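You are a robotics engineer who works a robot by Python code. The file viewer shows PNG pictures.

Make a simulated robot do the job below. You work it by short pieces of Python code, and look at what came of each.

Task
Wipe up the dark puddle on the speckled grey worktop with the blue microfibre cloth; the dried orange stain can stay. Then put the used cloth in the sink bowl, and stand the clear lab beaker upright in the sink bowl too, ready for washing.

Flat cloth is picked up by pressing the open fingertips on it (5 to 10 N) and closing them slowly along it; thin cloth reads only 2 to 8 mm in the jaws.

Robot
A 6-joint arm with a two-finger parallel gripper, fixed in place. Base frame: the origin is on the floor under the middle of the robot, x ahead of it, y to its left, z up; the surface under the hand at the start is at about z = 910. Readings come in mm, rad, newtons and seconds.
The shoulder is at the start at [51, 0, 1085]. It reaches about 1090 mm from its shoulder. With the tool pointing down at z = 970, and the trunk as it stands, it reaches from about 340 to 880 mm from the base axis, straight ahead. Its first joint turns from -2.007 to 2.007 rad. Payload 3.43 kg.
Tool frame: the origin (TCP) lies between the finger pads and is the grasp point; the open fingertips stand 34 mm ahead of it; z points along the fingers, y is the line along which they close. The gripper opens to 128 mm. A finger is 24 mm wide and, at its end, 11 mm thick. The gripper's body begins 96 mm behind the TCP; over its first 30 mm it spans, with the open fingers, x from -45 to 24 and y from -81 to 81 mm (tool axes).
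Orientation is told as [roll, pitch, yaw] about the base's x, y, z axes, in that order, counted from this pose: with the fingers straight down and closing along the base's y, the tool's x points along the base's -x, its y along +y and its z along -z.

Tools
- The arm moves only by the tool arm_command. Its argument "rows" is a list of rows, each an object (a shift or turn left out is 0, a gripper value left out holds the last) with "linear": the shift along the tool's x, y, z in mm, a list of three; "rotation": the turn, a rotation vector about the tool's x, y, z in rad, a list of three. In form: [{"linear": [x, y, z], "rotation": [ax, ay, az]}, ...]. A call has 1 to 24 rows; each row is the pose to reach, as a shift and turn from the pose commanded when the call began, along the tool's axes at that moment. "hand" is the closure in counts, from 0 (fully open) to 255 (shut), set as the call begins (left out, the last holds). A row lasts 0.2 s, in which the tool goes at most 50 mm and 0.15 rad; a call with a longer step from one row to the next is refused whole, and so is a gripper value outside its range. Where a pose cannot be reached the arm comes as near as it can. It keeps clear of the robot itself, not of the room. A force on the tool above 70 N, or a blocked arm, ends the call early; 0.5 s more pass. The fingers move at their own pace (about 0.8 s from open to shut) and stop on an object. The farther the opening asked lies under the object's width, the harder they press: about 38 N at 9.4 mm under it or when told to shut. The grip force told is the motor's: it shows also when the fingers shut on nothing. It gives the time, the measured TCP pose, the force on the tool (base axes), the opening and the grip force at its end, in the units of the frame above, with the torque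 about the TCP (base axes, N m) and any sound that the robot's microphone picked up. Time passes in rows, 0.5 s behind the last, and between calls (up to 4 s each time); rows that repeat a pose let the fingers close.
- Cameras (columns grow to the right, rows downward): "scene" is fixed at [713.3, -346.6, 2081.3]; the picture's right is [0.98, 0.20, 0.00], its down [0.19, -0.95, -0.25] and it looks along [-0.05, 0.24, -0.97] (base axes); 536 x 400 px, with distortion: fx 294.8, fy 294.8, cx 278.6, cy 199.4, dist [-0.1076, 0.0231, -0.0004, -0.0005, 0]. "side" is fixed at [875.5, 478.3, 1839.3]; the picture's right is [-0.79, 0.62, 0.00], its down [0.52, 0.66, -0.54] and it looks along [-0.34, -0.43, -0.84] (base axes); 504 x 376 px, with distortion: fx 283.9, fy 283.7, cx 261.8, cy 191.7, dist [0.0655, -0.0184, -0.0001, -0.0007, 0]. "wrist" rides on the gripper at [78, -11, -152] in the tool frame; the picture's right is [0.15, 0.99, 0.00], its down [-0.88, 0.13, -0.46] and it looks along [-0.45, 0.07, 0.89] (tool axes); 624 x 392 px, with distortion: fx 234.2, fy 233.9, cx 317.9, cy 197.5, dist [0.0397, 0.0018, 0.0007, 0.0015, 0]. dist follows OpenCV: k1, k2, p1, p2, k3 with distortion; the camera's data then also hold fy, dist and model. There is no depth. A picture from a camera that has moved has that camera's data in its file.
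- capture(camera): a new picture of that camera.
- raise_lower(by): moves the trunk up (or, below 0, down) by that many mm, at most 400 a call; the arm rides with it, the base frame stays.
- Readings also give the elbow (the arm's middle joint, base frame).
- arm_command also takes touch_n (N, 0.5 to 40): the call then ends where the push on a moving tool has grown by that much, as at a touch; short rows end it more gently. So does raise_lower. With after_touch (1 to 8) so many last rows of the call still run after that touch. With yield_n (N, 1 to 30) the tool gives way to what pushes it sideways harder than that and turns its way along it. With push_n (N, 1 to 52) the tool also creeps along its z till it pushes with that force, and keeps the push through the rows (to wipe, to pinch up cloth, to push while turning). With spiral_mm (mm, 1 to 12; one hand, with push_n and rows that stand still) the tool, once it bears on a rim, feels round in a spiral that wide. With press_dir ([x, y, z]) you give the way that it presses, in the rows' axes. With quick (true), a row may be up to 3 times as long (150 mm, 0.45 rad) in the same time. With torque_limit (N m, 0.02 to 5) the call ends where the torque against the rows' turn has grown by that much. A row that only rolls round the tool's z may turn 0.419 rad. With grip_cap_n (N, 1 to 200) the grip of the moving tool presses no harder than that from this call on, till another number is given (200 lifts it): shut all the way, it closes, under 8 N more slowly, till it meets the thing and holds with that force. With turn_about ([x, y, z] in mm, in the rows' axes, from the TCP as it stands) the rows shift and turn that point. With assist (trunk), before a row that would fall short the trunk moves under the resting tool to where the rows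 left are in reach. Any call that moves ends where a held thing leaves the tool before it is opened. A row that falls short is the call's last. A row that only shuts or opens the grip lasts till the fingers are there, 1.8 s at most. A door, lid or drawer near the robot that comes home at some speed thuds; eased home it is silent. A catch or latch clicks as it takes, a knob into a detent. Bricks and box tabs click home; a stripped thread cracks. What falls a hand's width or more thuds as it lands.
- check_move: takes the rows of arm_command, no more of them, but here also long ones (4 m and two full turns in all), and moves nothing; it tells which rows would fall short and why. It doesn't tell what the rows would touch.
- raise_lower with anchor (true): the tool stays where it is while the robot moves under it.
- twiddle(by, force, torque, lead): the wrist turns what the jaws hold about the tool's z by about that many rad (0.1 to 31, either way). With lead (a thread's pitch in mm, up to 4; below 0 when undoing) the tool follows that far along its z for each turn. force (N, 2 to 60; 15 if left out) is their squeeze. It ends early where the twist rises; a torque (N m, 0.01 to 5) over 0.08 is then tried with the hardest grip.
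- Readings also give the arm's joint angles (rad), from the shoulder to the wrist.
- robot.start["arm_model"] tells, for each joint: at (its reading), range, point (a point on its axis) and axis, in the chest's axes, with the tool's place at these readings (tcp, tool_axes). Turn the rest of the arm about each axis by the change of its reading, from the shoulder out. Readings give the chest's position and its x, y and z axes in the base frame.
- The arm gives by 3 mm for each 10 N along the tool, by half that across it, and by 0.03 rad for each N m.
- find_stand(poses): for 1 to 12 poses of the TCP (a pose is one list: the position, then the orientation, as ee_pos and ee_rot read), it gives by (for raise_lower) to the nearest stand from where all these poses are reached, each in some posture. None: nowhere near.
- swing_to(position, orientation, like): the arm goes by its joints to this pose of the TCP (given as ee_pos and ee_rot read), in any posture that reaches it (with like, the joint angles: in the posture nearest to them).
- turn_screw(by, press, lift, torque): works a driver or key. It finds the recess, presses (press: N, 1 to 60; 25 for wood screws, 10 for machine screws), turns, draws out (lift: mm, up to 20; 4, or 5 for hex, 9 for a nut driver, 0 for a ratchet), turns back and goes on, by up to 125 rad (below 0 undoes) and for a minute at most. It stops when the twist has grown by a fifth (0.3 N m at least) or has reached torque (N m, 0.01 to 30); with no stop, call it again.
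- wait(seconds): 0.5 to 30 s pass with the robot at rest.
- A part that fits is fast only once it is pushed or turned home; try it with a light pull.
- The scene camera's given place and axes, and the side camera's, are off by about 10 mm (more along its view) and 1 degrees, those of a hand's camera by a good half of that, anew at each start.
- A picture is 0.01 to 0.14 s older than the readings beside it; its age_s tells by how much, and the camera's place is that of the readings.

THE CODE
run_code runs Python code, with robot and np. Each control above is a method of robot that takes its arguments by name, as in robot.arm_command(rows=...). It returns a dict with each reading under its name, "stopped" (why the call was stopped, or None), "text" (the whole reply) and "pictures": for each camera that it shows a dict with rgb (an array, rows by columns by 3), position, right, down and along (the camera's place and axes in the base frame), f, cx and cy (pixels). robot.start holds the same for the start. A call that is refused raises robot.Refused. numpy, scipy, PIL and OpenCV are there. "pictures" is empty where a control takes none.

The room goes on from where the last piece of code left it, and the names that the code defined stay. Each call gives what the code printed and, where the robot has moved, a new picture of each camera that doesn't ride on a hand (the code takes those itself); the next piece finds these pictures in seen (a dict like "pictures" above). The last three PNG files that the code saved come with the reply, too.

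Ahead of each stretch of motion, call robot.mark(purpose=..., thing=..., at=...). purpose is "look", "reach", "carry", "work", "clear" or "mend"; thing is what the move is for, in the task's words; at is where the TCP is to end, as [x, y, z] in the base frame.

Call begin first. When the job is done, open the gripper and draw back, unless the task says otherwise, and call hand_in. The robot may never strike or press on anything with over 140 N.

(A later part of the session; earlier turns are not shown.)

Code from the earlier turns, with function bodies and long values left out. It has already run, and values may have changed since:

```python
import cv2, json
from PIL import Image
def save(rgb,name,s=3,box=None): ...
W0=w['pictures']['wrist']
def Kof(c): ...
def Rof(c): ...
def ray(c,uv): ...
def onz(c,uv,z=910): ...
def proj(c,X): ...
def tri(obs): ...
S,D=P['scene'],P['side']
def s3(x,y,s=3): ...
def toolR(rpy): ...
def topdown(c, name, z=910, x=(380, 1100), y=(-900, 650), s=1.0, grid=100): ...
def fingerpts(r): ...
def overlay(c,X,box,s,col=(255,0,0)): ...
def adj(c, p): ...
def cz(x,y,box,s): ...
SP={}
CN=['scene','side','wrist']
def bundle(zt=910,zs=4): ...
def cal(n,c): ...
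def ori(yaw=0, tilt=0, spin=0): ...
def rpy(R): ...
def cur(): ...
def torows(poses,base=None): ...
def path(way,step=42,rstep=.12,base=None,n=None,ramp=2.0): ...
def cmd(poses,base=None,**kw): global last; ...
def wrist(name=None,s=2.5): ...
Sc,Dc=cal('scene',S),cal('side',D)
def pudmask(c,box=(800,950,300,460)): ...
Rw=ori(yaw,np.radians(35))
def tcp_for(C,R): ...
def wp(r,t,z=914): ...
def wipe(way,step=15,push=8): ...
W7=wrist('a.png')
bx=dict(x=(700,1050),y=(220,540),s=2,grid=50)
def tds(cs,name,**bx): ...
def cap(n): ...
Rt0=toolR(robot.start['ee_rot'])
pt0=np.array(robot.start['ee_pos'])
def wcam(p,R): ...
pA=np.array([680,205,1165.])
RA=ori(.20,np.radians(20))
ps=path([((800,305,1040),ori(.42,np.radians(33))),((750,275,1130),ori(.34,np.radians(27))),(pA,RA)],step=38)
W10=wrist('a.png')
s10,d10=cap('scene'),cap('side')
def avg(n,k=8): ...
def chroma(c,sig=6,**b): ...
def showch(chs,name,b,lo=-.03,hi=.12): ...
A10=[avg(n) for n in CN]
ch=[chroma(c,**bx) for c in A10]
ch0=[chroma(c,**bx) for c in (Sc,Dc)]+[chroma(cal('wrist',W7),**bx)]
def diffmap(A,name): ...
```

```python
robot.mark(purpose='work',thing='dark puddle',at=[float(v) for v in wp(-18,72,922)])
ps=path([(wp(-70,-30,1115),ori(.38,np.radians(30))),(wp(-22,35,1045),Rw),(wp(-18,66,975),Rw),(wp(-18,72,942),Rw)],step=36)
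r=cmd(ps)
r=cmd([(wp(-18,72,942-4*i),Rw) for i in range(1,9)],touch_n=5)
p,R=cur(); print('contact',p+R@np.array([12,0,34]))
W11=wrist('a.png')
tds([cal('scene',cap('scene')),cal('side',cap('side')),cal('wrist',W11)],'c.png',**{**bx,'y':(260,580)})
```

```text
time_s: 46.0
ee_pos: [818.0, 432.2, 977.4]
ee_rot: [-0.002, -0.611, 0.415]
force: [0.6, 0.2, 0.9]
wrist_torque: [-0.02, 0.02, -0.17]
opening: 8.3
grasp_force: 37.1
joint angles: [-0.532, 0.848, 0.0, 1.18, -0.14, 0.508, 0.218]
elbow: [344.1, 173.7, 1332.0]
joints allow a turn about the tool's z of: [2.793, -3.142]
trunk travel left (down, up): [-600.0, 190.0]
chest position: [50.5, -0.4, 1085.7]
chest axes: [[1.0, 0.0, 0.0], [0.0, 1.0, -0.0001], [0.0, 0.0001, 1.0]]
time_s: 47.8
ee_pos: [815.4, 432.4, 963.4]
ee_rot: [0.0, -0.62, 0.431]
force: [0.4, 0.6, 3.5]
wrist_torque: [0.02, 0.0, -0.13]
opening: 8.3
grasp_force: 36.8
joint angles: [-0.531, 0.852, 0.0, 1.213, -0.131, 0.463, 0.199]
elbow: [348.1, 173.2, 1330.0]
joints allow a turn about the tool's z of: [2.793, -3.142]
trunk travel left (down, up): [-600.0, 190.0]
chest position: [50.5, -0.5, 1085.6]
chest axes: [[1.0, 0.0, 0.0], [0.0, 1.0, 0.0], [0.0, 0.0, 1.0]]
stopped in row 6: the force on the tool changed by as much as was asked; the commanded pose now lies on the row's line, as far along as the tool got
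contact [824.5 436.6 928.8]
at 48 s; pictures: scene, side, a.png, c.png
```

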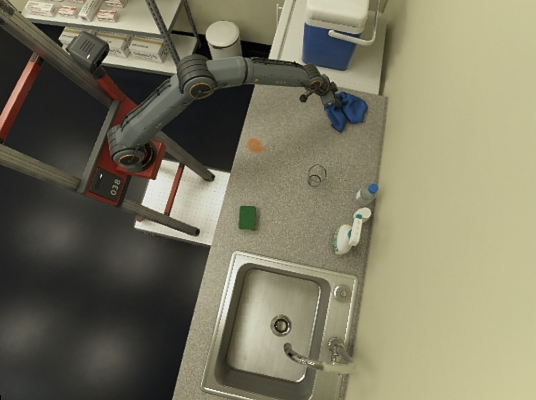

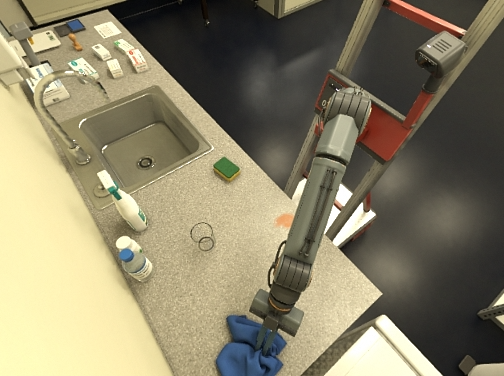

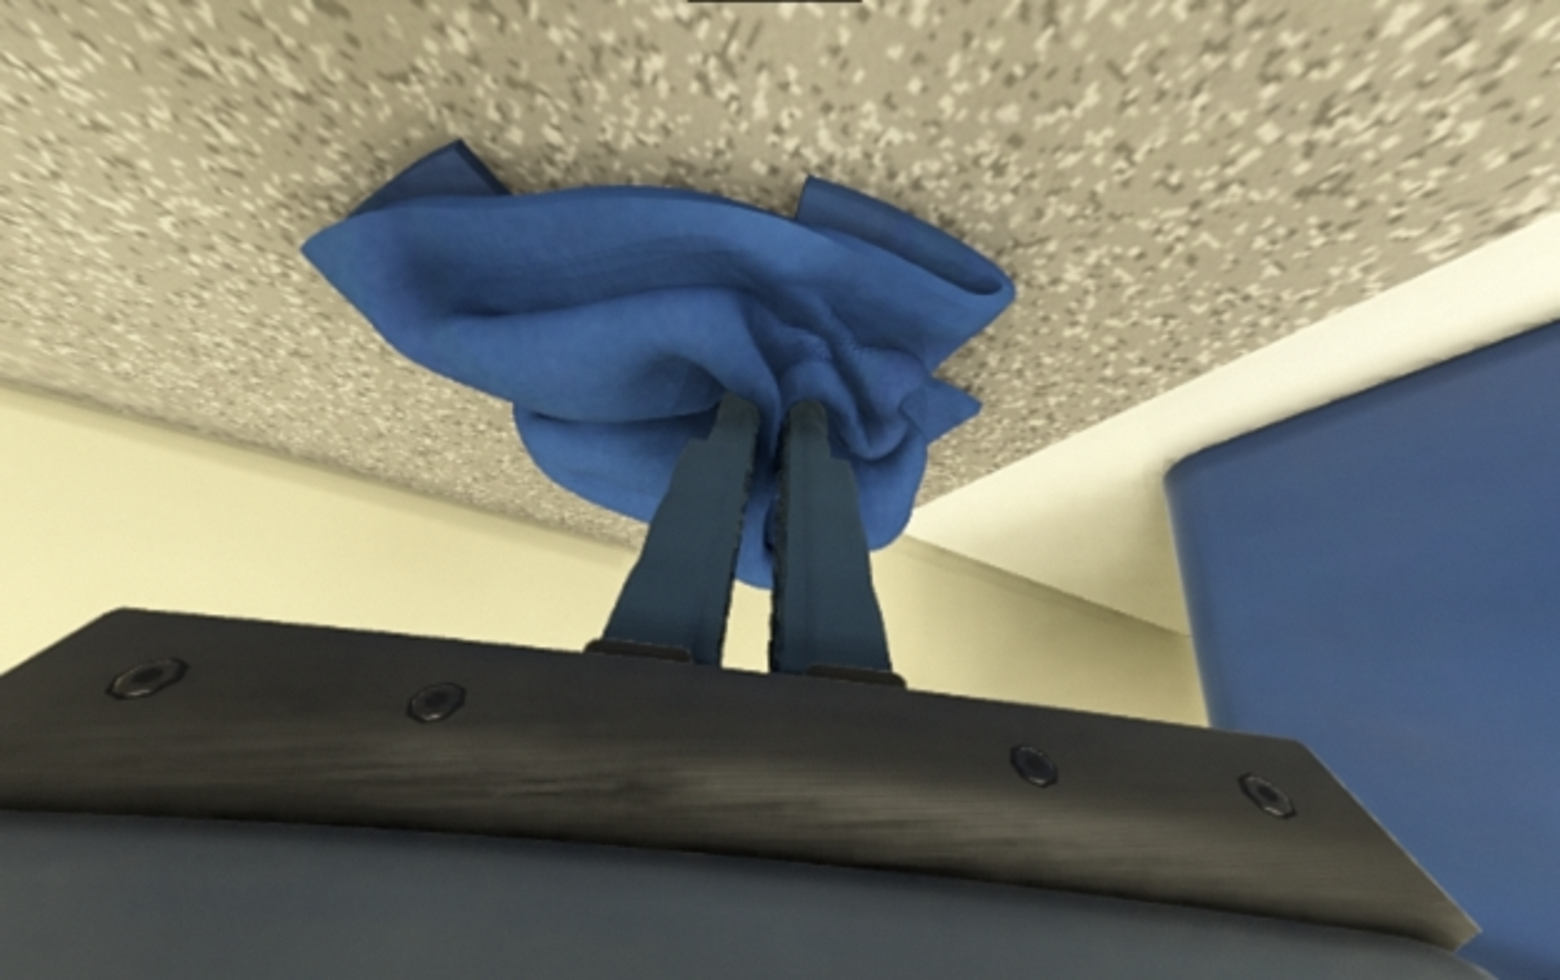

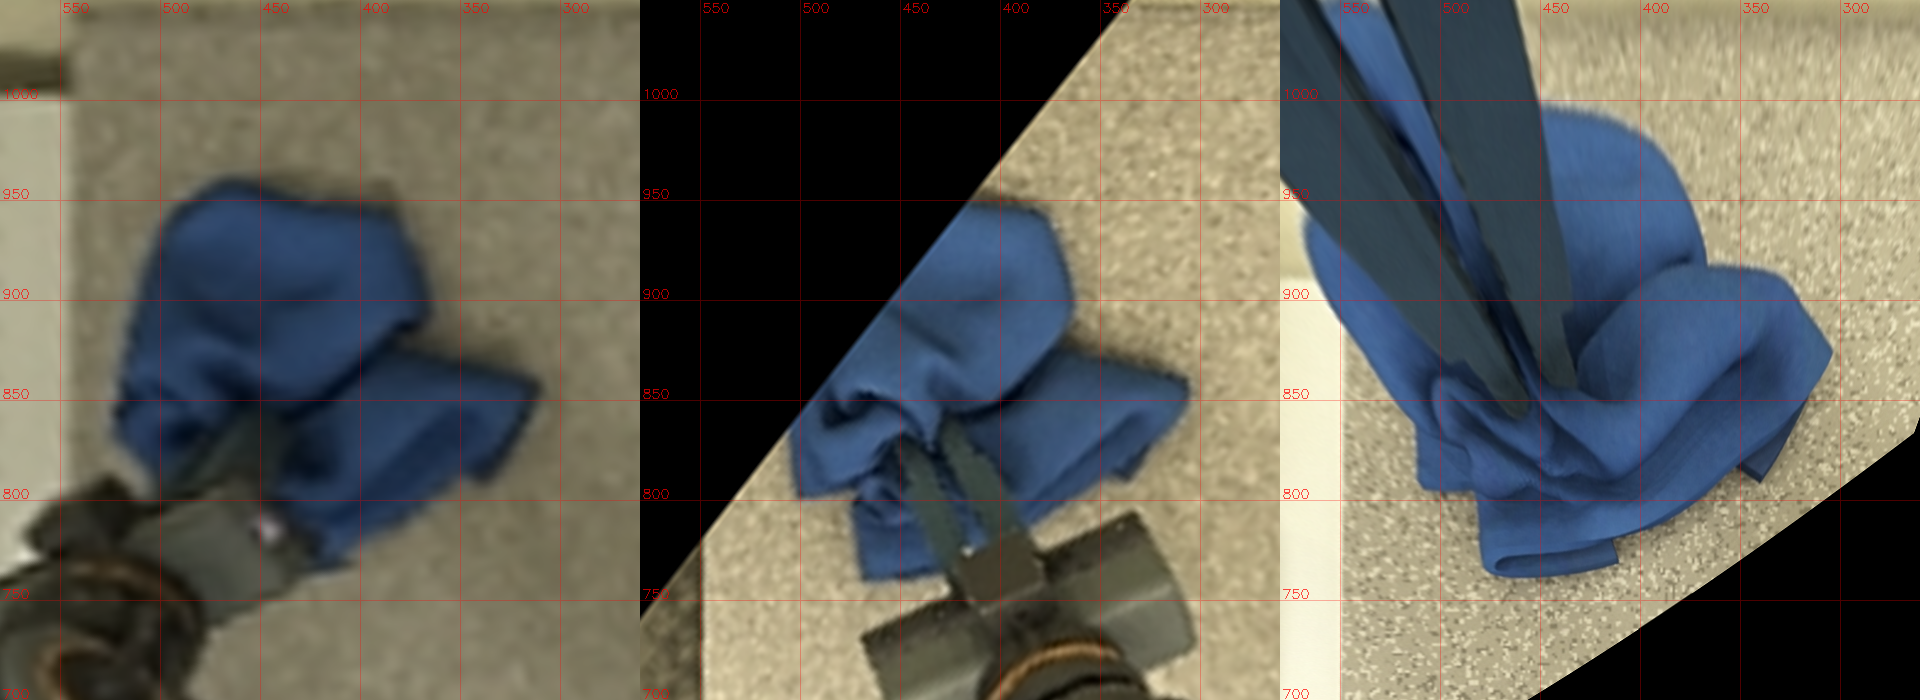

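```python
robot.mark(purpose='work',thing='dark puddle',at=[float(v) for v in wp(-52,38,922)])
r=wipe([(48,71),(63,61),(48,50),(-38,50),(-52,38)],step=13,push=10)
robot.mark(purpose='work',thing='dark puddle',at=[float(v) for v in wp(-72,-6,922)])
r=wipe([(-38,27),(48,27),(63,16),(48,5),(-58,5),(-72,-6)],step=13,push=10)
W12=wrist('a.png')
robot.mark(purpose='work',thing='dark puddle',at=[float(v) for v in wp(-85,-44,922)])
r=wipe([(-58,-17),(48,-17),(63,-29),(46,-41),(-85,-44)],step=14,push=10)
p,R=cur(); print('contact',p+R@np.array([12,0,34]))
W13=wrist('b.png')
A13=[avg(n,4) for n in CN]
showch([chroma(c,**bx) for c in A13],'c.png',bx)
```

```text
18
time_s: 51.8
ee_pos: [797.2, 390.0, 951.9]
ee_rot: [0.003, -0.609, 0.434]
force: [1.5, 3.2, 9.8]
wrist_torque: [0.15, -0.09, -0.12]
opening: 8.3
grasp_force: 36.6
joint angles: [-0.49, 0.78, 0.0, 1.372, -0.082, 0.382, 0.122]
elbow: [336.4, 154.3, 1357.3]
joints allow a turn about the tool's z of: [2.793, -3.142]
trunk travel left (down, up): [-600.0, 190.0]
chest position: [50.2, -0.5, 1085.7]
chest axes: [[1.0, 0.0004, 0.0003], [-0.0004, 1.0, 0.0], [-0.0003, 0.0, 1.0]]
22
time_s: 56.6
ee_pos: [798.5, 338.8, 952.6]
ee_rot: [0.004, -0.611, 0.428]
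force: [0.6, 2.4, 10.2]
wrist_torque: [0.17, -0.1, -0.14]
opening: 8.3
grasp_force: 37.3
joint angles: [-0.422, 0.735, 0.0, 1.457, 0.023, 0.339, -0.024]
elbow: [334.0, 127.8, 1368.9]
joints allow a turn about the tool's z of: [2.967, -2.967]
trunk travel left (down, up): [-600.0, 190.0]
chest position: [50.3, -0.4, 1085.7]
chest axes: [[1.0, 0.0003, 0.0002], [-0.0003, 1.0, -0.0001], [-0.0002, 0.0001, 1.0]]
23
time_s: 61.6
ee_pos: [804.7, 299.1, 951.8]
ee_rot: [-0.005, -0.618, 0.431]
force: [3.2, 0.9, 9.7]
wrist_torque: [0.14, -0.16, -0.17]
opening: 8.3
grasp_force: 36.8
joint angles: [-0.368, 0.709, 0.0, 1.508, 0.098, 0.311, -0.145]
elbow: [334.4, 110.3, 1378.4]
joints allow a turn about the tool's z of: [3.142, -2.793]
trunk travel left (down, up): [-600.0, 190.0]
chest position: [50.3, -0.5, 1085.7]
chest axes: [[1.0, -0.0001, 0.0002], [0.0001, 1.0, 0.0001], [-0.0002, -0.0001, 1.0]]
contact [813.8 303.1 917.1]
at 62 s; pictures: scene, side, a.png, b.png, c.png
```

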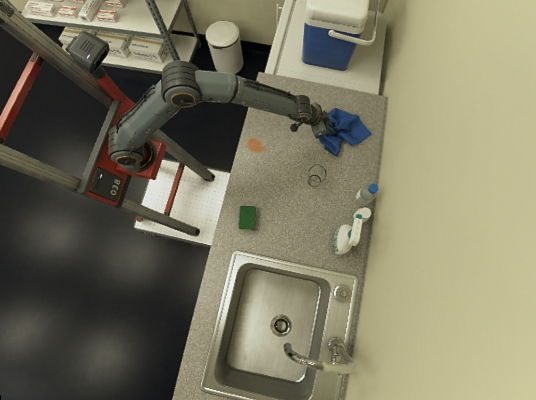

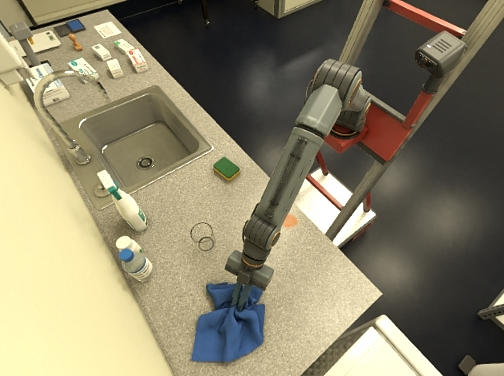

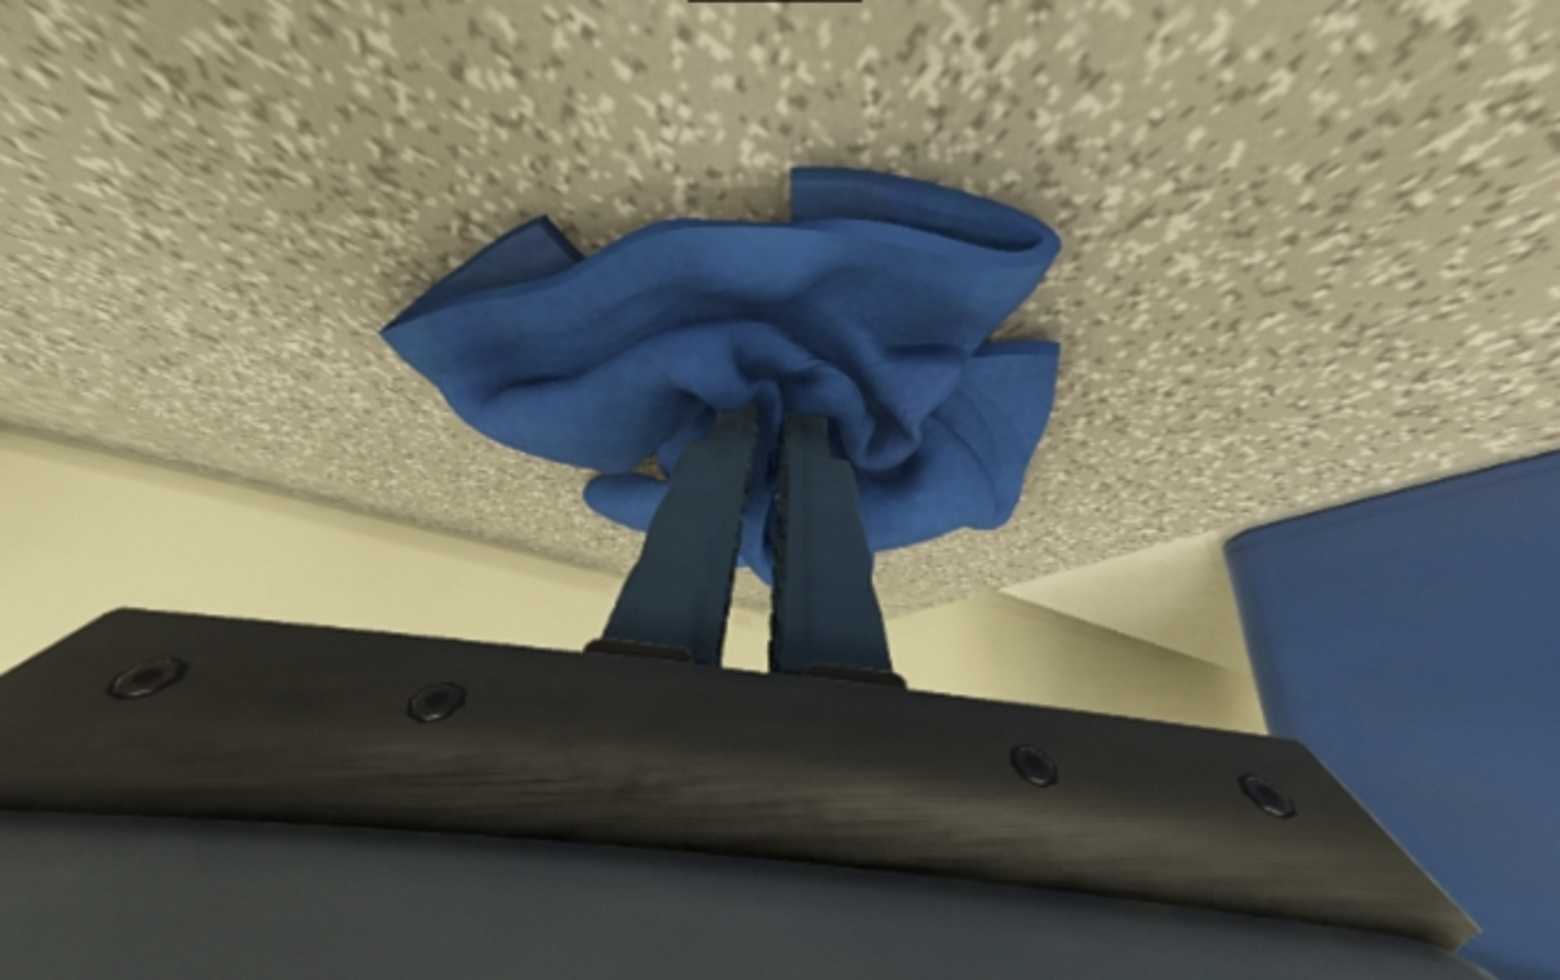

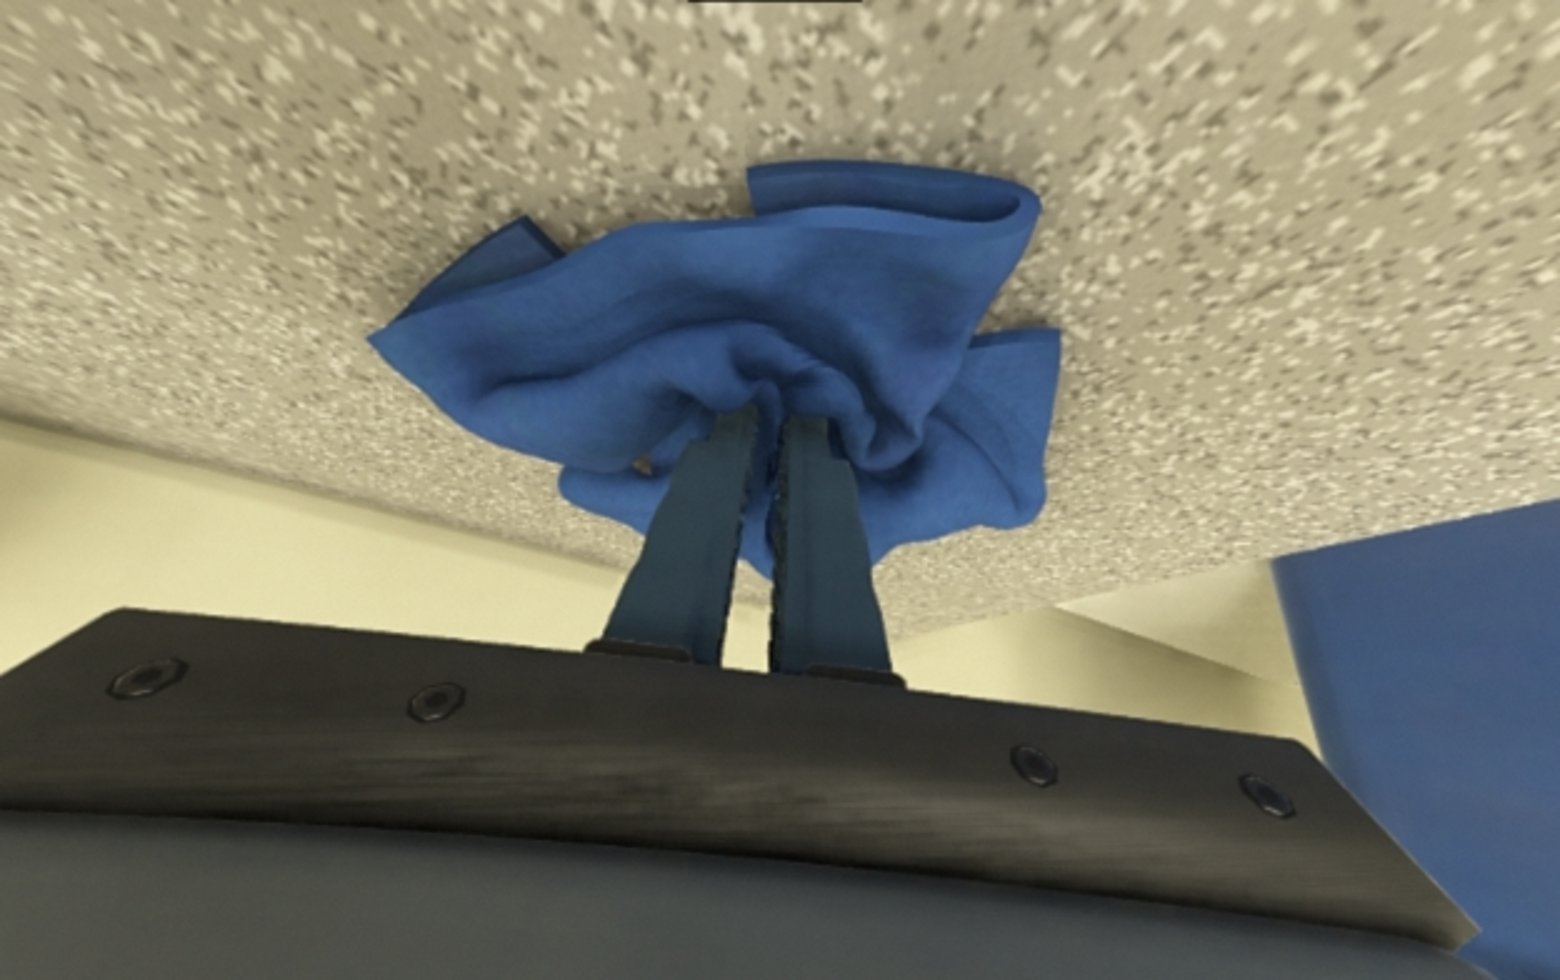

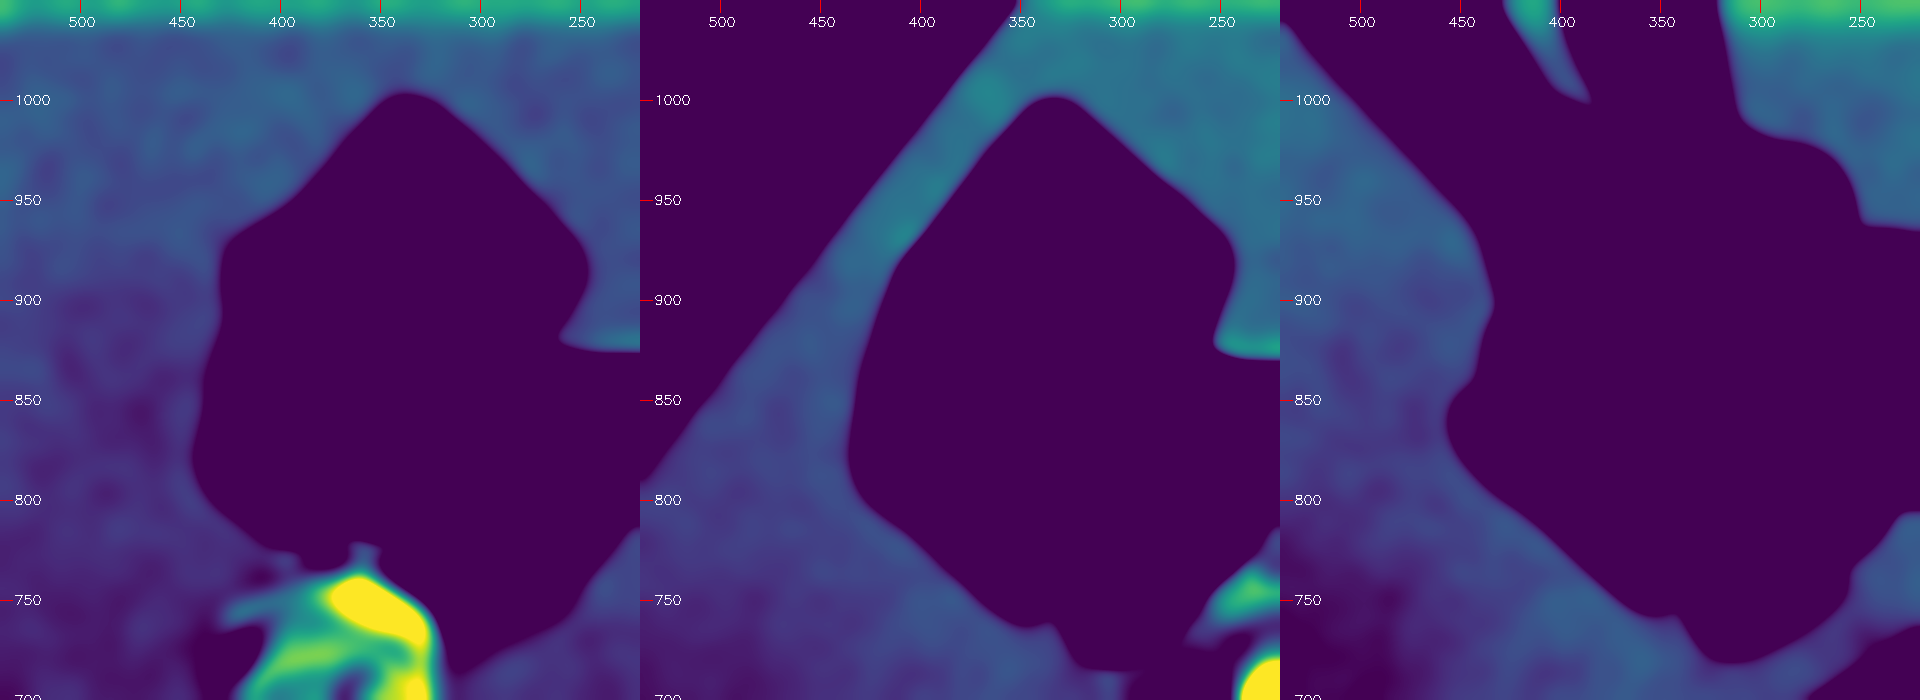

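```python
b2=dict(x=(480,1060),y=(-860,-260),s=1.5,grid=50)
tds([A10[0],A10[1]],'a.png',**b2,z=742) if False else None
def u8(c): d=dict(c); d['rgb']=np.clip(c['rgb'],0,255).astype(np.uint8); return d
tds([u8(A10[0]),u8(A10[1])],'a.png',z=742,**b2)
for k,(a,b) in {'tapend':((862,1040),(322,290)),'tapbase':((1000,1030),(250,478)),'floor_far_r':((905,1140),(312,443)),'floor_near_r':((685,1090),(490,371))}.items():
    print(k,tri([(Sc,s3(*a)),(Dc,s3(*b))]))
# beaker circles
def circ(c,r,z,n=40): a=np.linspace(0,2*np.pi,n,endpoint=False); return np.stack([c[0]+r*np.cos(a),c[1]+r*np.sin(a),np.full(n,z)],1)
X=np.vstack([circ((782,66),35.5,1003),circ((782,66),26,912),circ((782,66),34,918)])
Image.fromarray(np.hstack([overlay(u8(A10[0]),X,(295,150,340,205),12),overlay(u8(A10[1]),X,(180,205,230,260),12),overlay(u8(A10[2]),X,(145,55,255,165),6)])).save('b.png')
save(u8(A10[2])['rgb'],'c.png',9,(145,55,255,165))
```

```text
tapend (array([ 781. , -548.7, 1129.3]), [3.3, 3.3])
tapbase (array([ 971.4, -551.3,  909.6]), [3.5, 3.5])
floor_far_r (array([ 893.2, -751. ,  744.8]), [5.9, 5.9])
floor_near_r (array([ 574.7, -758.6,  718. ]), [4.4, 4.4])
at 62 s; pictures: a.png, b.png, c.png
```

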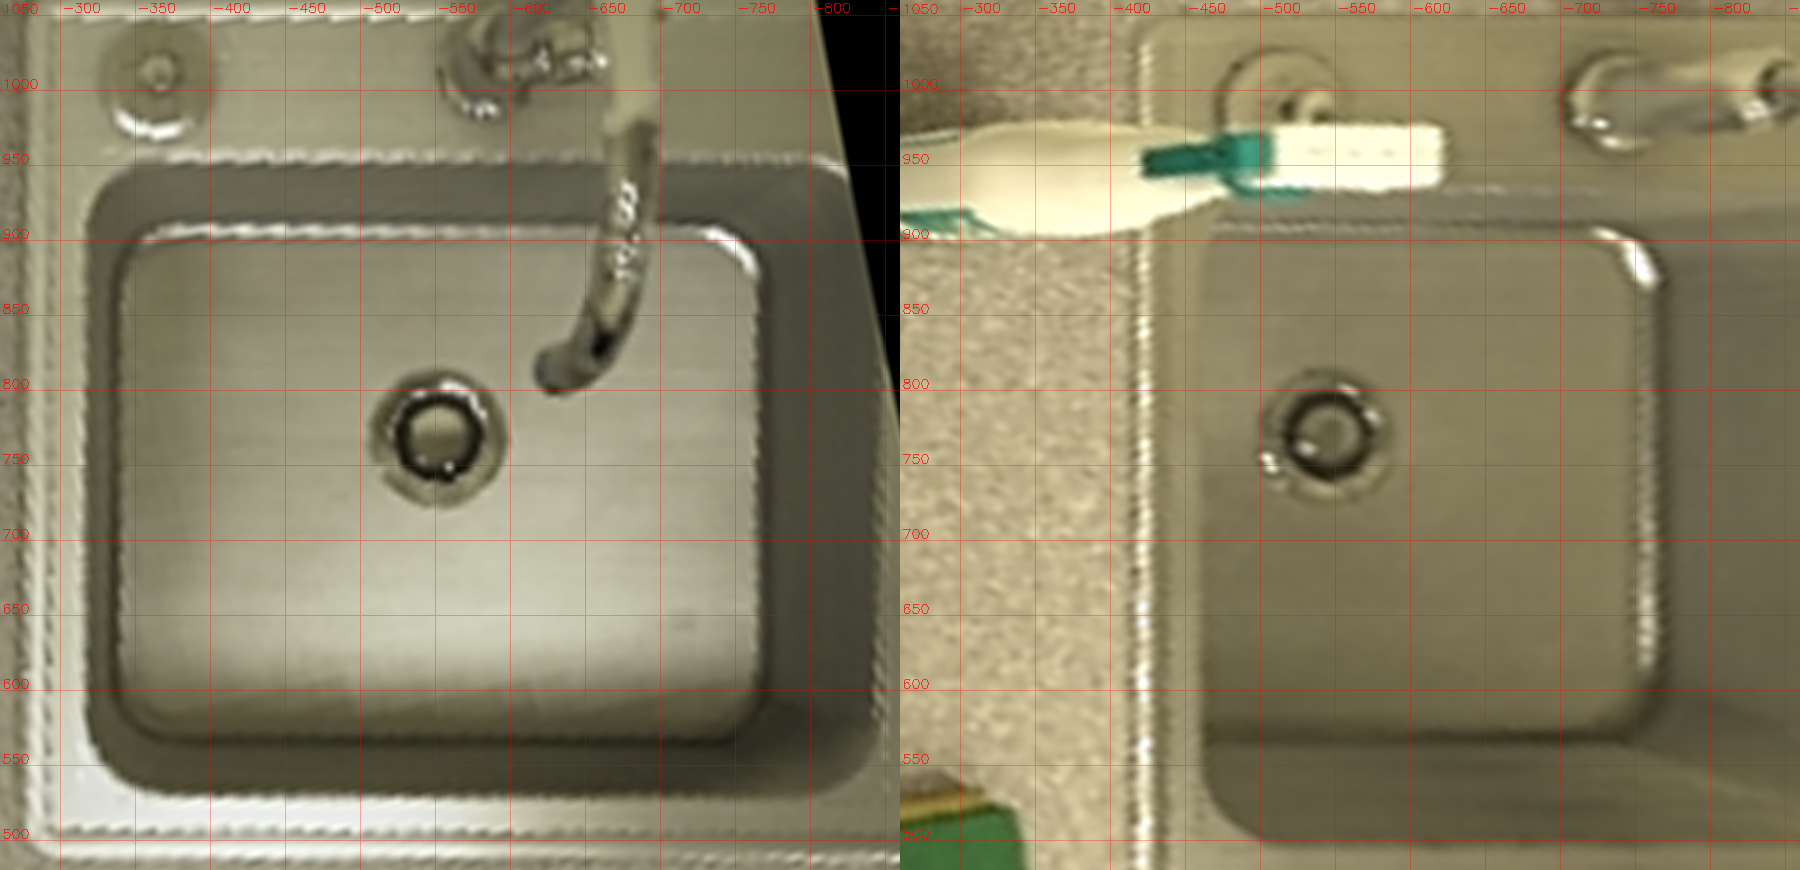

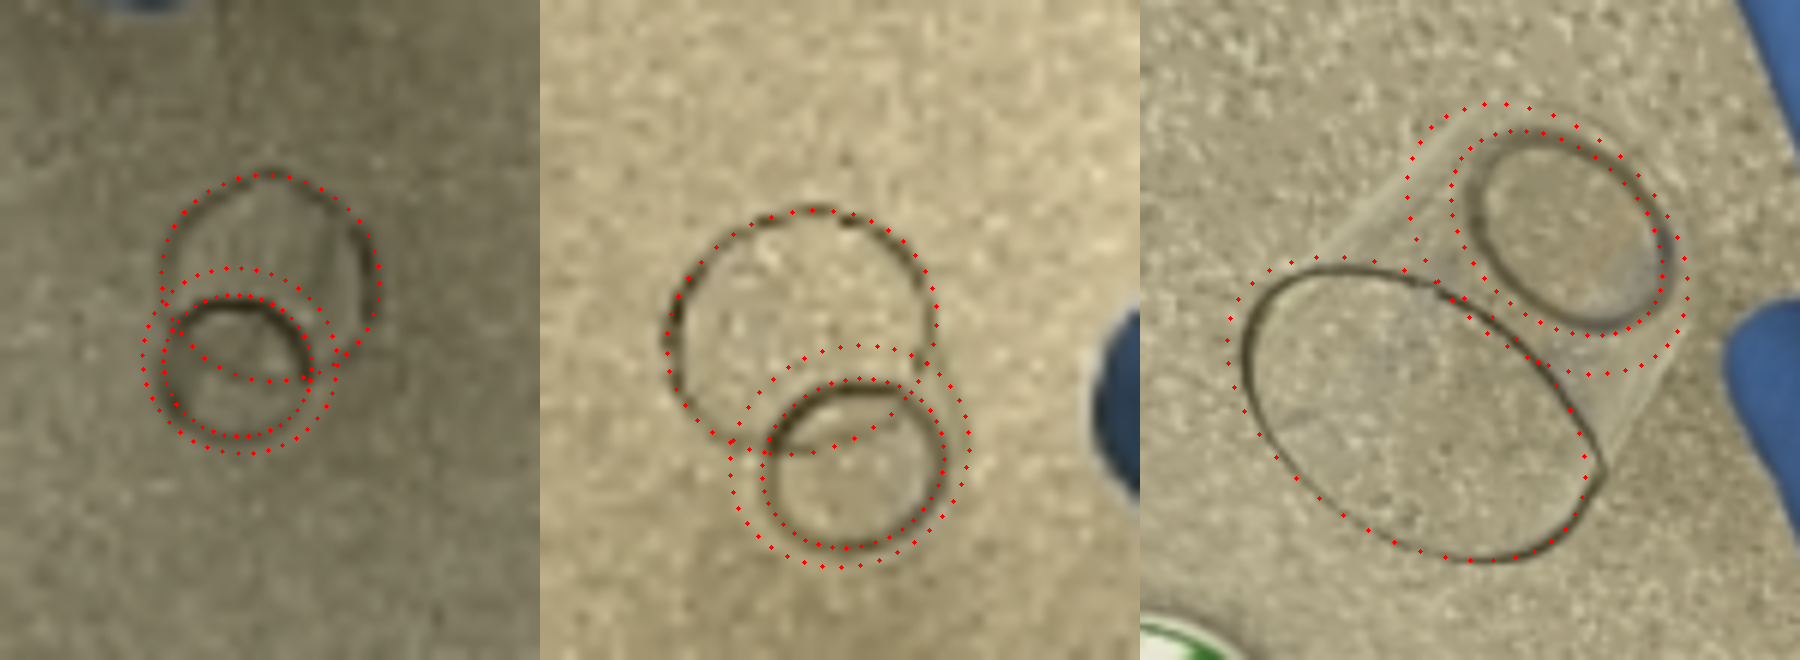

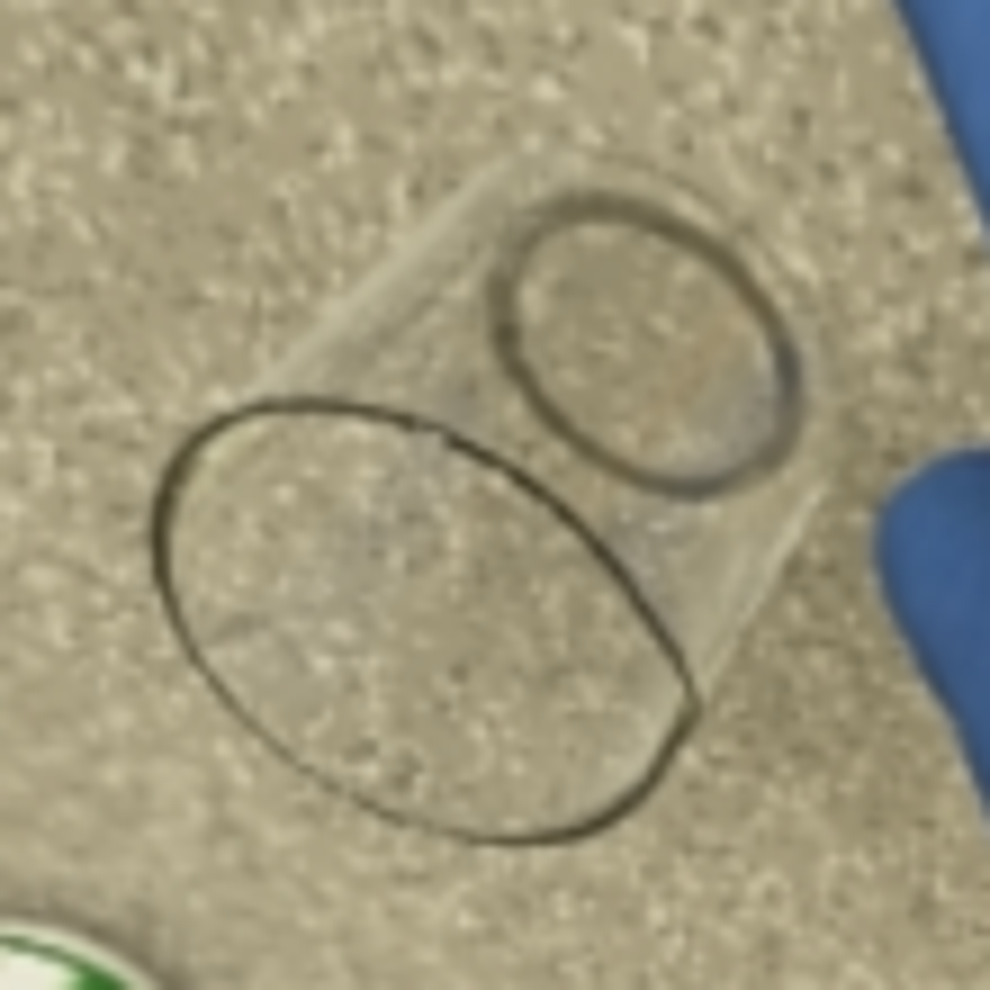

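```python
pB=np.array([615,-90,1175.]); RB=ori(-.16,np.radians(15))
robot.mark(purpose='carry',thing='used cloth',at=[float(v) for v in pB])
ps=path([((785,298,1040),ori(.42,np.radians(33))),((720,270,1140),ori(.36,np.radians(26))),((640,140,1175),ori(.2,np.radians(18))),(pB,RB)],step=42)
print(len(ps))
r=cmd(ps)
W14=wrist('a.png')
A14=[avg(n,8) for n in CN]
showch([chroma(c,**bx) for c in A14],'b.png',bx)
diffmap(A14,'c.png')
```

```text
17
time_s: 65.5
ee_pos: [617.8, -91.1, 1177.2]
ee_rot: [-0.009, -0.246, -0.155]
force: [0.7, 0.6, -0.4]
wrist_torque: [-0.01, 0.03, 0.18]
opening: 8.3
grasp_force: 36.9
joint angles: [0.155, 0.138, 0.0, 1.709, -0.01, 1.049, 0.003]
elbow: [150.1, -15.6, 1497.6]
joints allow a turn about the tool's z of: [2.967, -2.967]
trunk travel left (down, up): [-600.0, 190.0]
chest position: [50.5, -0.4, 1085.6]
chest axes: [[1.0, 0.0, 0.0], [0.0, 1.0, 0.0], [0.0, 0.0, 1.0]]
ref -0.00560683 integral -68.04787 max 0.015436441 orig 5154.879
ref -0.002896458 integral -57.079876 max 0.012470424 orig 5426.2207
at 70 s; pictures: scene, side, a.png, b.png, c.png
```

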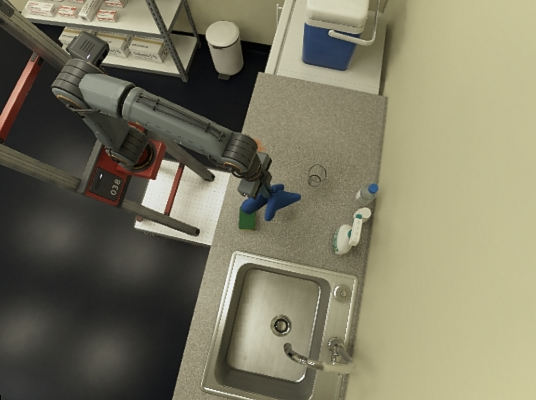

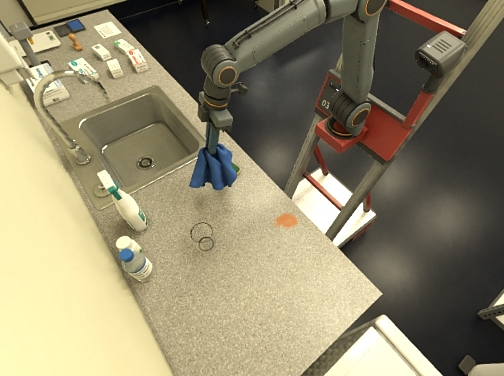

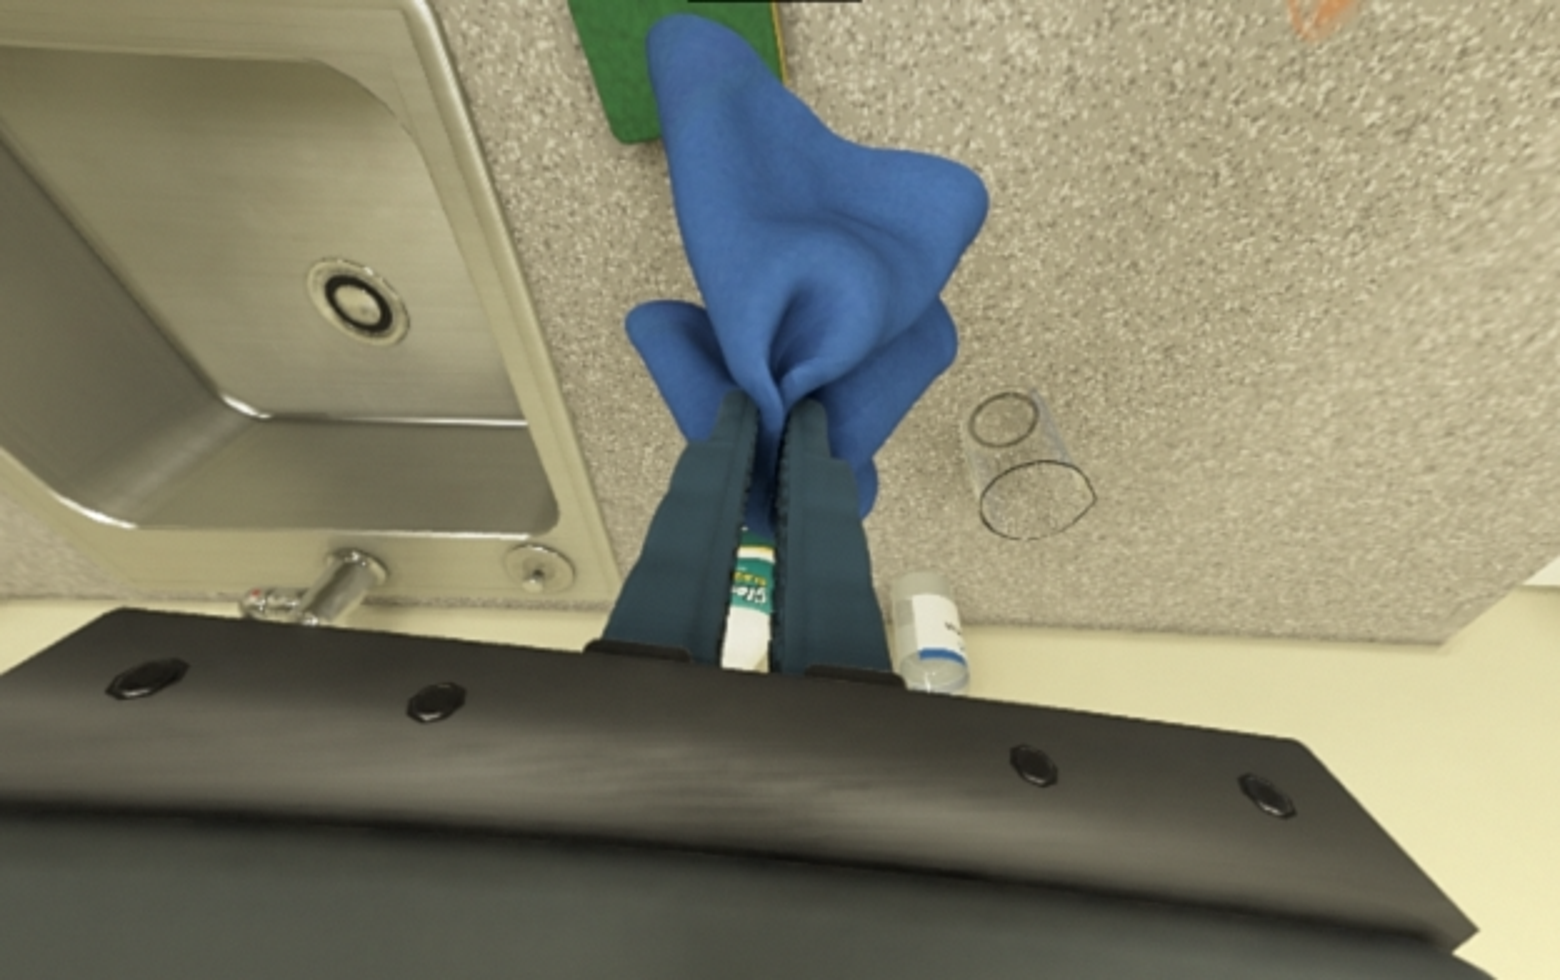

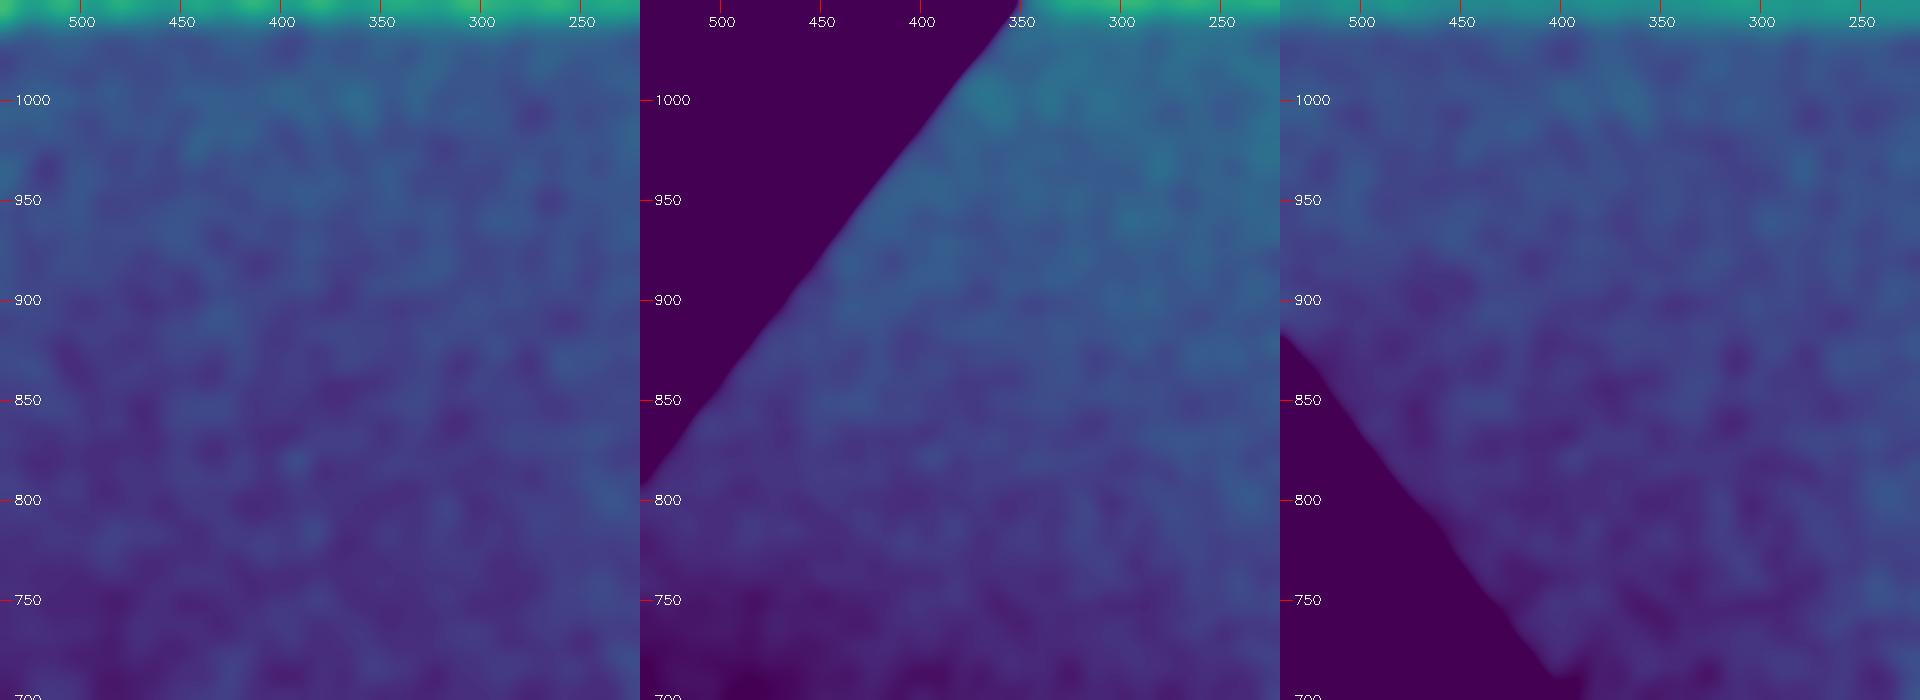

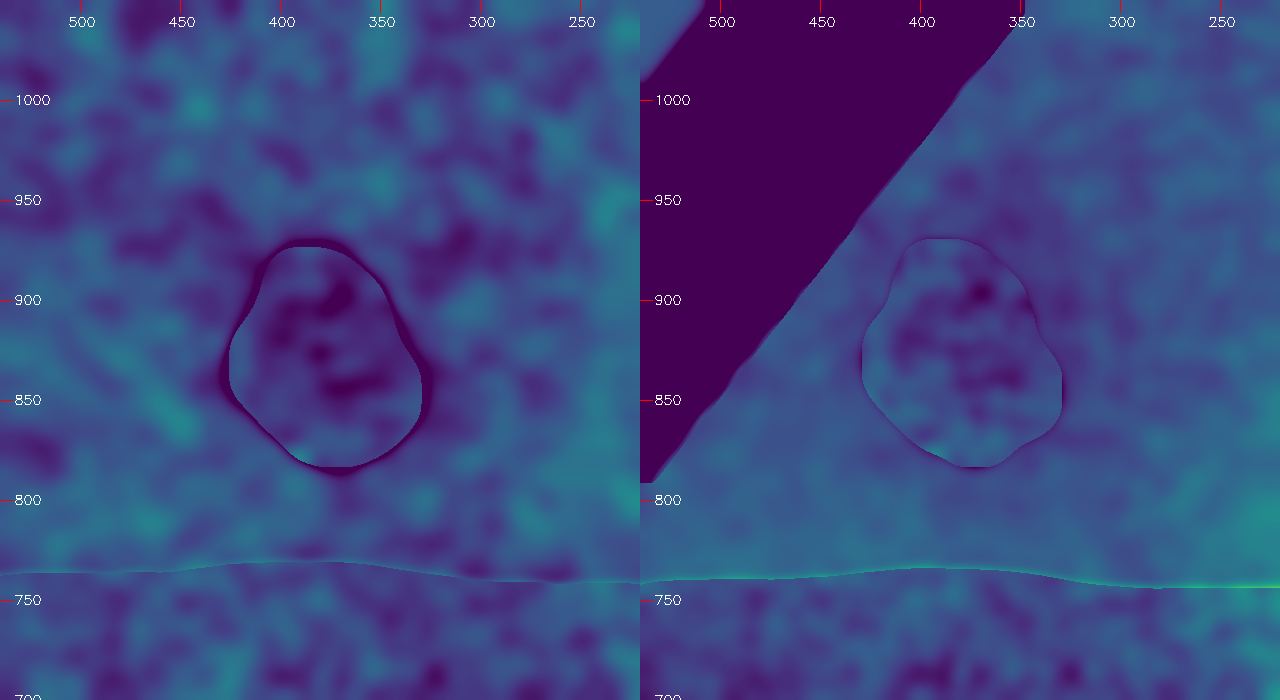

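```python
SP['drain']['o'].append(('wrist',W14,s3(358,302,2.5)))
SP['beak_bot']['o']+= [('wrist',W14,s3(1003,419,2.5)),('wrist',W10,s3(541,231,2.5))]
SP['bottlecap']['o'].append(('wrist',W10,s3(387,603,2.5)))
SP['plug']=dict(o=[('scene',S,s3(1027,879)),('wrist',W14,s3(540,568,2.5))],z=None)
PP=bundle(zt=911,zs=1.5)
A14=[avg(n,3) for n in CN]
tds([u8(A14[0]),u8(A14[2])],'a.png',z=912,**b2)
tds([u8(A14[0]),u8(A14[2])],'b.png',z=737,**b2)
def tcp_tip(T,R): return np.array(T,float)-R@np.array([0,0,34.])
RC=ori(-.82,np.radians(22)); pC=tcp_tip((678,-668,822),RC)
wayC=[((625,-330,1175),ori(-.5,np.radians(15))),((635,-520,1140),ori(-.72,np.radians(19))),(tcp_tip((668,-645,1010),RC),RC),(pC,RC)]
psC=path(wayC,step=40); print(len(psC))
print(robot.check_move(rows=torows(psC))['text'])
def hull(p,R):
    L=[(x,y,z) for x in(-45,24) for y in(-81,81) for z in(-96,-126)]+[(78+a,-11+b,-152+c) for a in(-25,25) for b in(-25,25) for c in(-20,20)]
    return np.array([p+R@np.array(l,float) for l in L])
print(hull(pC,RC))
for p,R in psC:
    H=np.vstack([hull(p,R),[p+R@np.array([0,0,-z]) for z in(150,200,251)]])
    print(p,round(np.min(np.linalg.norm(H[:,:2]-[781,-549],axis=1)+1000*(H[:,2]<1080))))
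```

```text
scene [ 1.3 -5.8 -2.8] [-0.2  0.   0.6]
side [ 0.6  0.6 -5.8] [ 0.1 -0.7  0.8]
wrist [ 8.4  4.7 10.6] [ 0.6 -0.3  0.2]
zt 909.3528711432244 cost 13.216298586317507
[ 0.2 -0.7 -0.2 -0.3  0.   0.7  0.1  0.1 -0.4  0.1 -0.8  0.9  1.7  0.9
  1.3  1.2 -0.6  0.3 -1.1  0.3 -0.4  0.6  0.3  0.  -0.9 -0.4  0.9  0.6
  0.2  0.2  0.9 -0.8 -0.3 -0.3  0.4 -0.5 -0.3 -0.3  0.9  0.1 -0.3  0.3
  0.1  0.3  0.2 -0.5  0.7 -0.1 -0.3  0.1 -0.1 -0.3  0.6  0.1  0.3  0.2
 -0.2 -0.  -0.1  0.1  0.   0.3 -0.2  0.1 -0.2 -0.1 -0.2 -0.1 -0.2  0.1
 -0.  -0.1 -0.2  0.7 -0.3  1.1  0.2 -1.1  0.5 -1.4 -0.1 -0.1 -0.2  0.
  0.  -0.   0.6 -0.9 -0.1 -0.1 -0.2 -0.4 -0.1 -0.1 -0.1  0.1 -0.2  0.2
  0.2  0.1]
cl_near_right [421.6 226.  911.8]
cl_near_left [423.5 548.7 911.2]
cl_far_left [744.2 538.2 911.7]
cl_far_right [742.8 217.5 911.4]
puddle [869.5 383.  909.2]
orange [501.4 171.5 909.3]
beak_bot [780.4  68.1 909.2]
drain [ 769.9 -549.   734.8]
bottlecap [ 988.4   31.5 1068.1]
sponge [ 547.5 -147.6  936.2]
plug [ 969.4 -358.   912.5]
22
every row is in reach
[[ 614.  -718.2  959.4]
 [ 606.4 -709.9  987.2]
 [ 732.5 -607.6  959.4]
 [ 724.8 -599.4  987.2]
 [ 570.4 -671.4  933.5]
 [ 562.7 -663.2  961.4]
 [ 688.8 -560.9  933.5]
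 [ 681.2 -552.6  961.4]
 [ 565.5 -600.2  993.1]
 [ 575.7 -611.2  956.1]
 [ 602.1 -566.1  993.1]
 [ 612.3 -577.1  956.1]
 [ 533.9 -566.3  974.4]
 [ 544.1 -577.3  937.3]
 [ 570.4 -532.2  974.4]
 [ 580.7 -543.2  937.3]]
[ 618.  -100.9 1177.2] 398
[ 618.6 -130.2 1177.1] 372
[ 619.6 -169.3 1177. ] 339
[ 620.7 -208.3 1176.7] 308
[ 622.  -247.4 1176.3] 279
[ 623.4 -286.4 1175.7] 252
[ 624.8 -325.5 1175.1] 229
[ 626.3 -364.5 1173.1] 210
[ 627.9 -403.3 1168.4] 197
[ 629.7 -441.7 1161.4] 187
[ 631.8 -479.6 1152.2] 152
[ 634.7 -516.9 1141. ] 120
[ 639.5 -552.3 1125.4] 93
[ 645.9 -584.6 1104.3] 74
[ 652.8 -613.1 1078.5] 66
[ 658.7 -634.1 1046.4] 68
[ 662.5 -643.7 1008.7] 70
[ 665.4 -650.5  970.3] 73
[ 667.6 -655.1  931.6] 172
[ 668.9 -657.8  892.6] 181
[ 669.3 -658.6  863.3] 181
[ 669.3 -658.7  853.5] 181
at 70 s; pictures: scene, side, a.png, b.png
```

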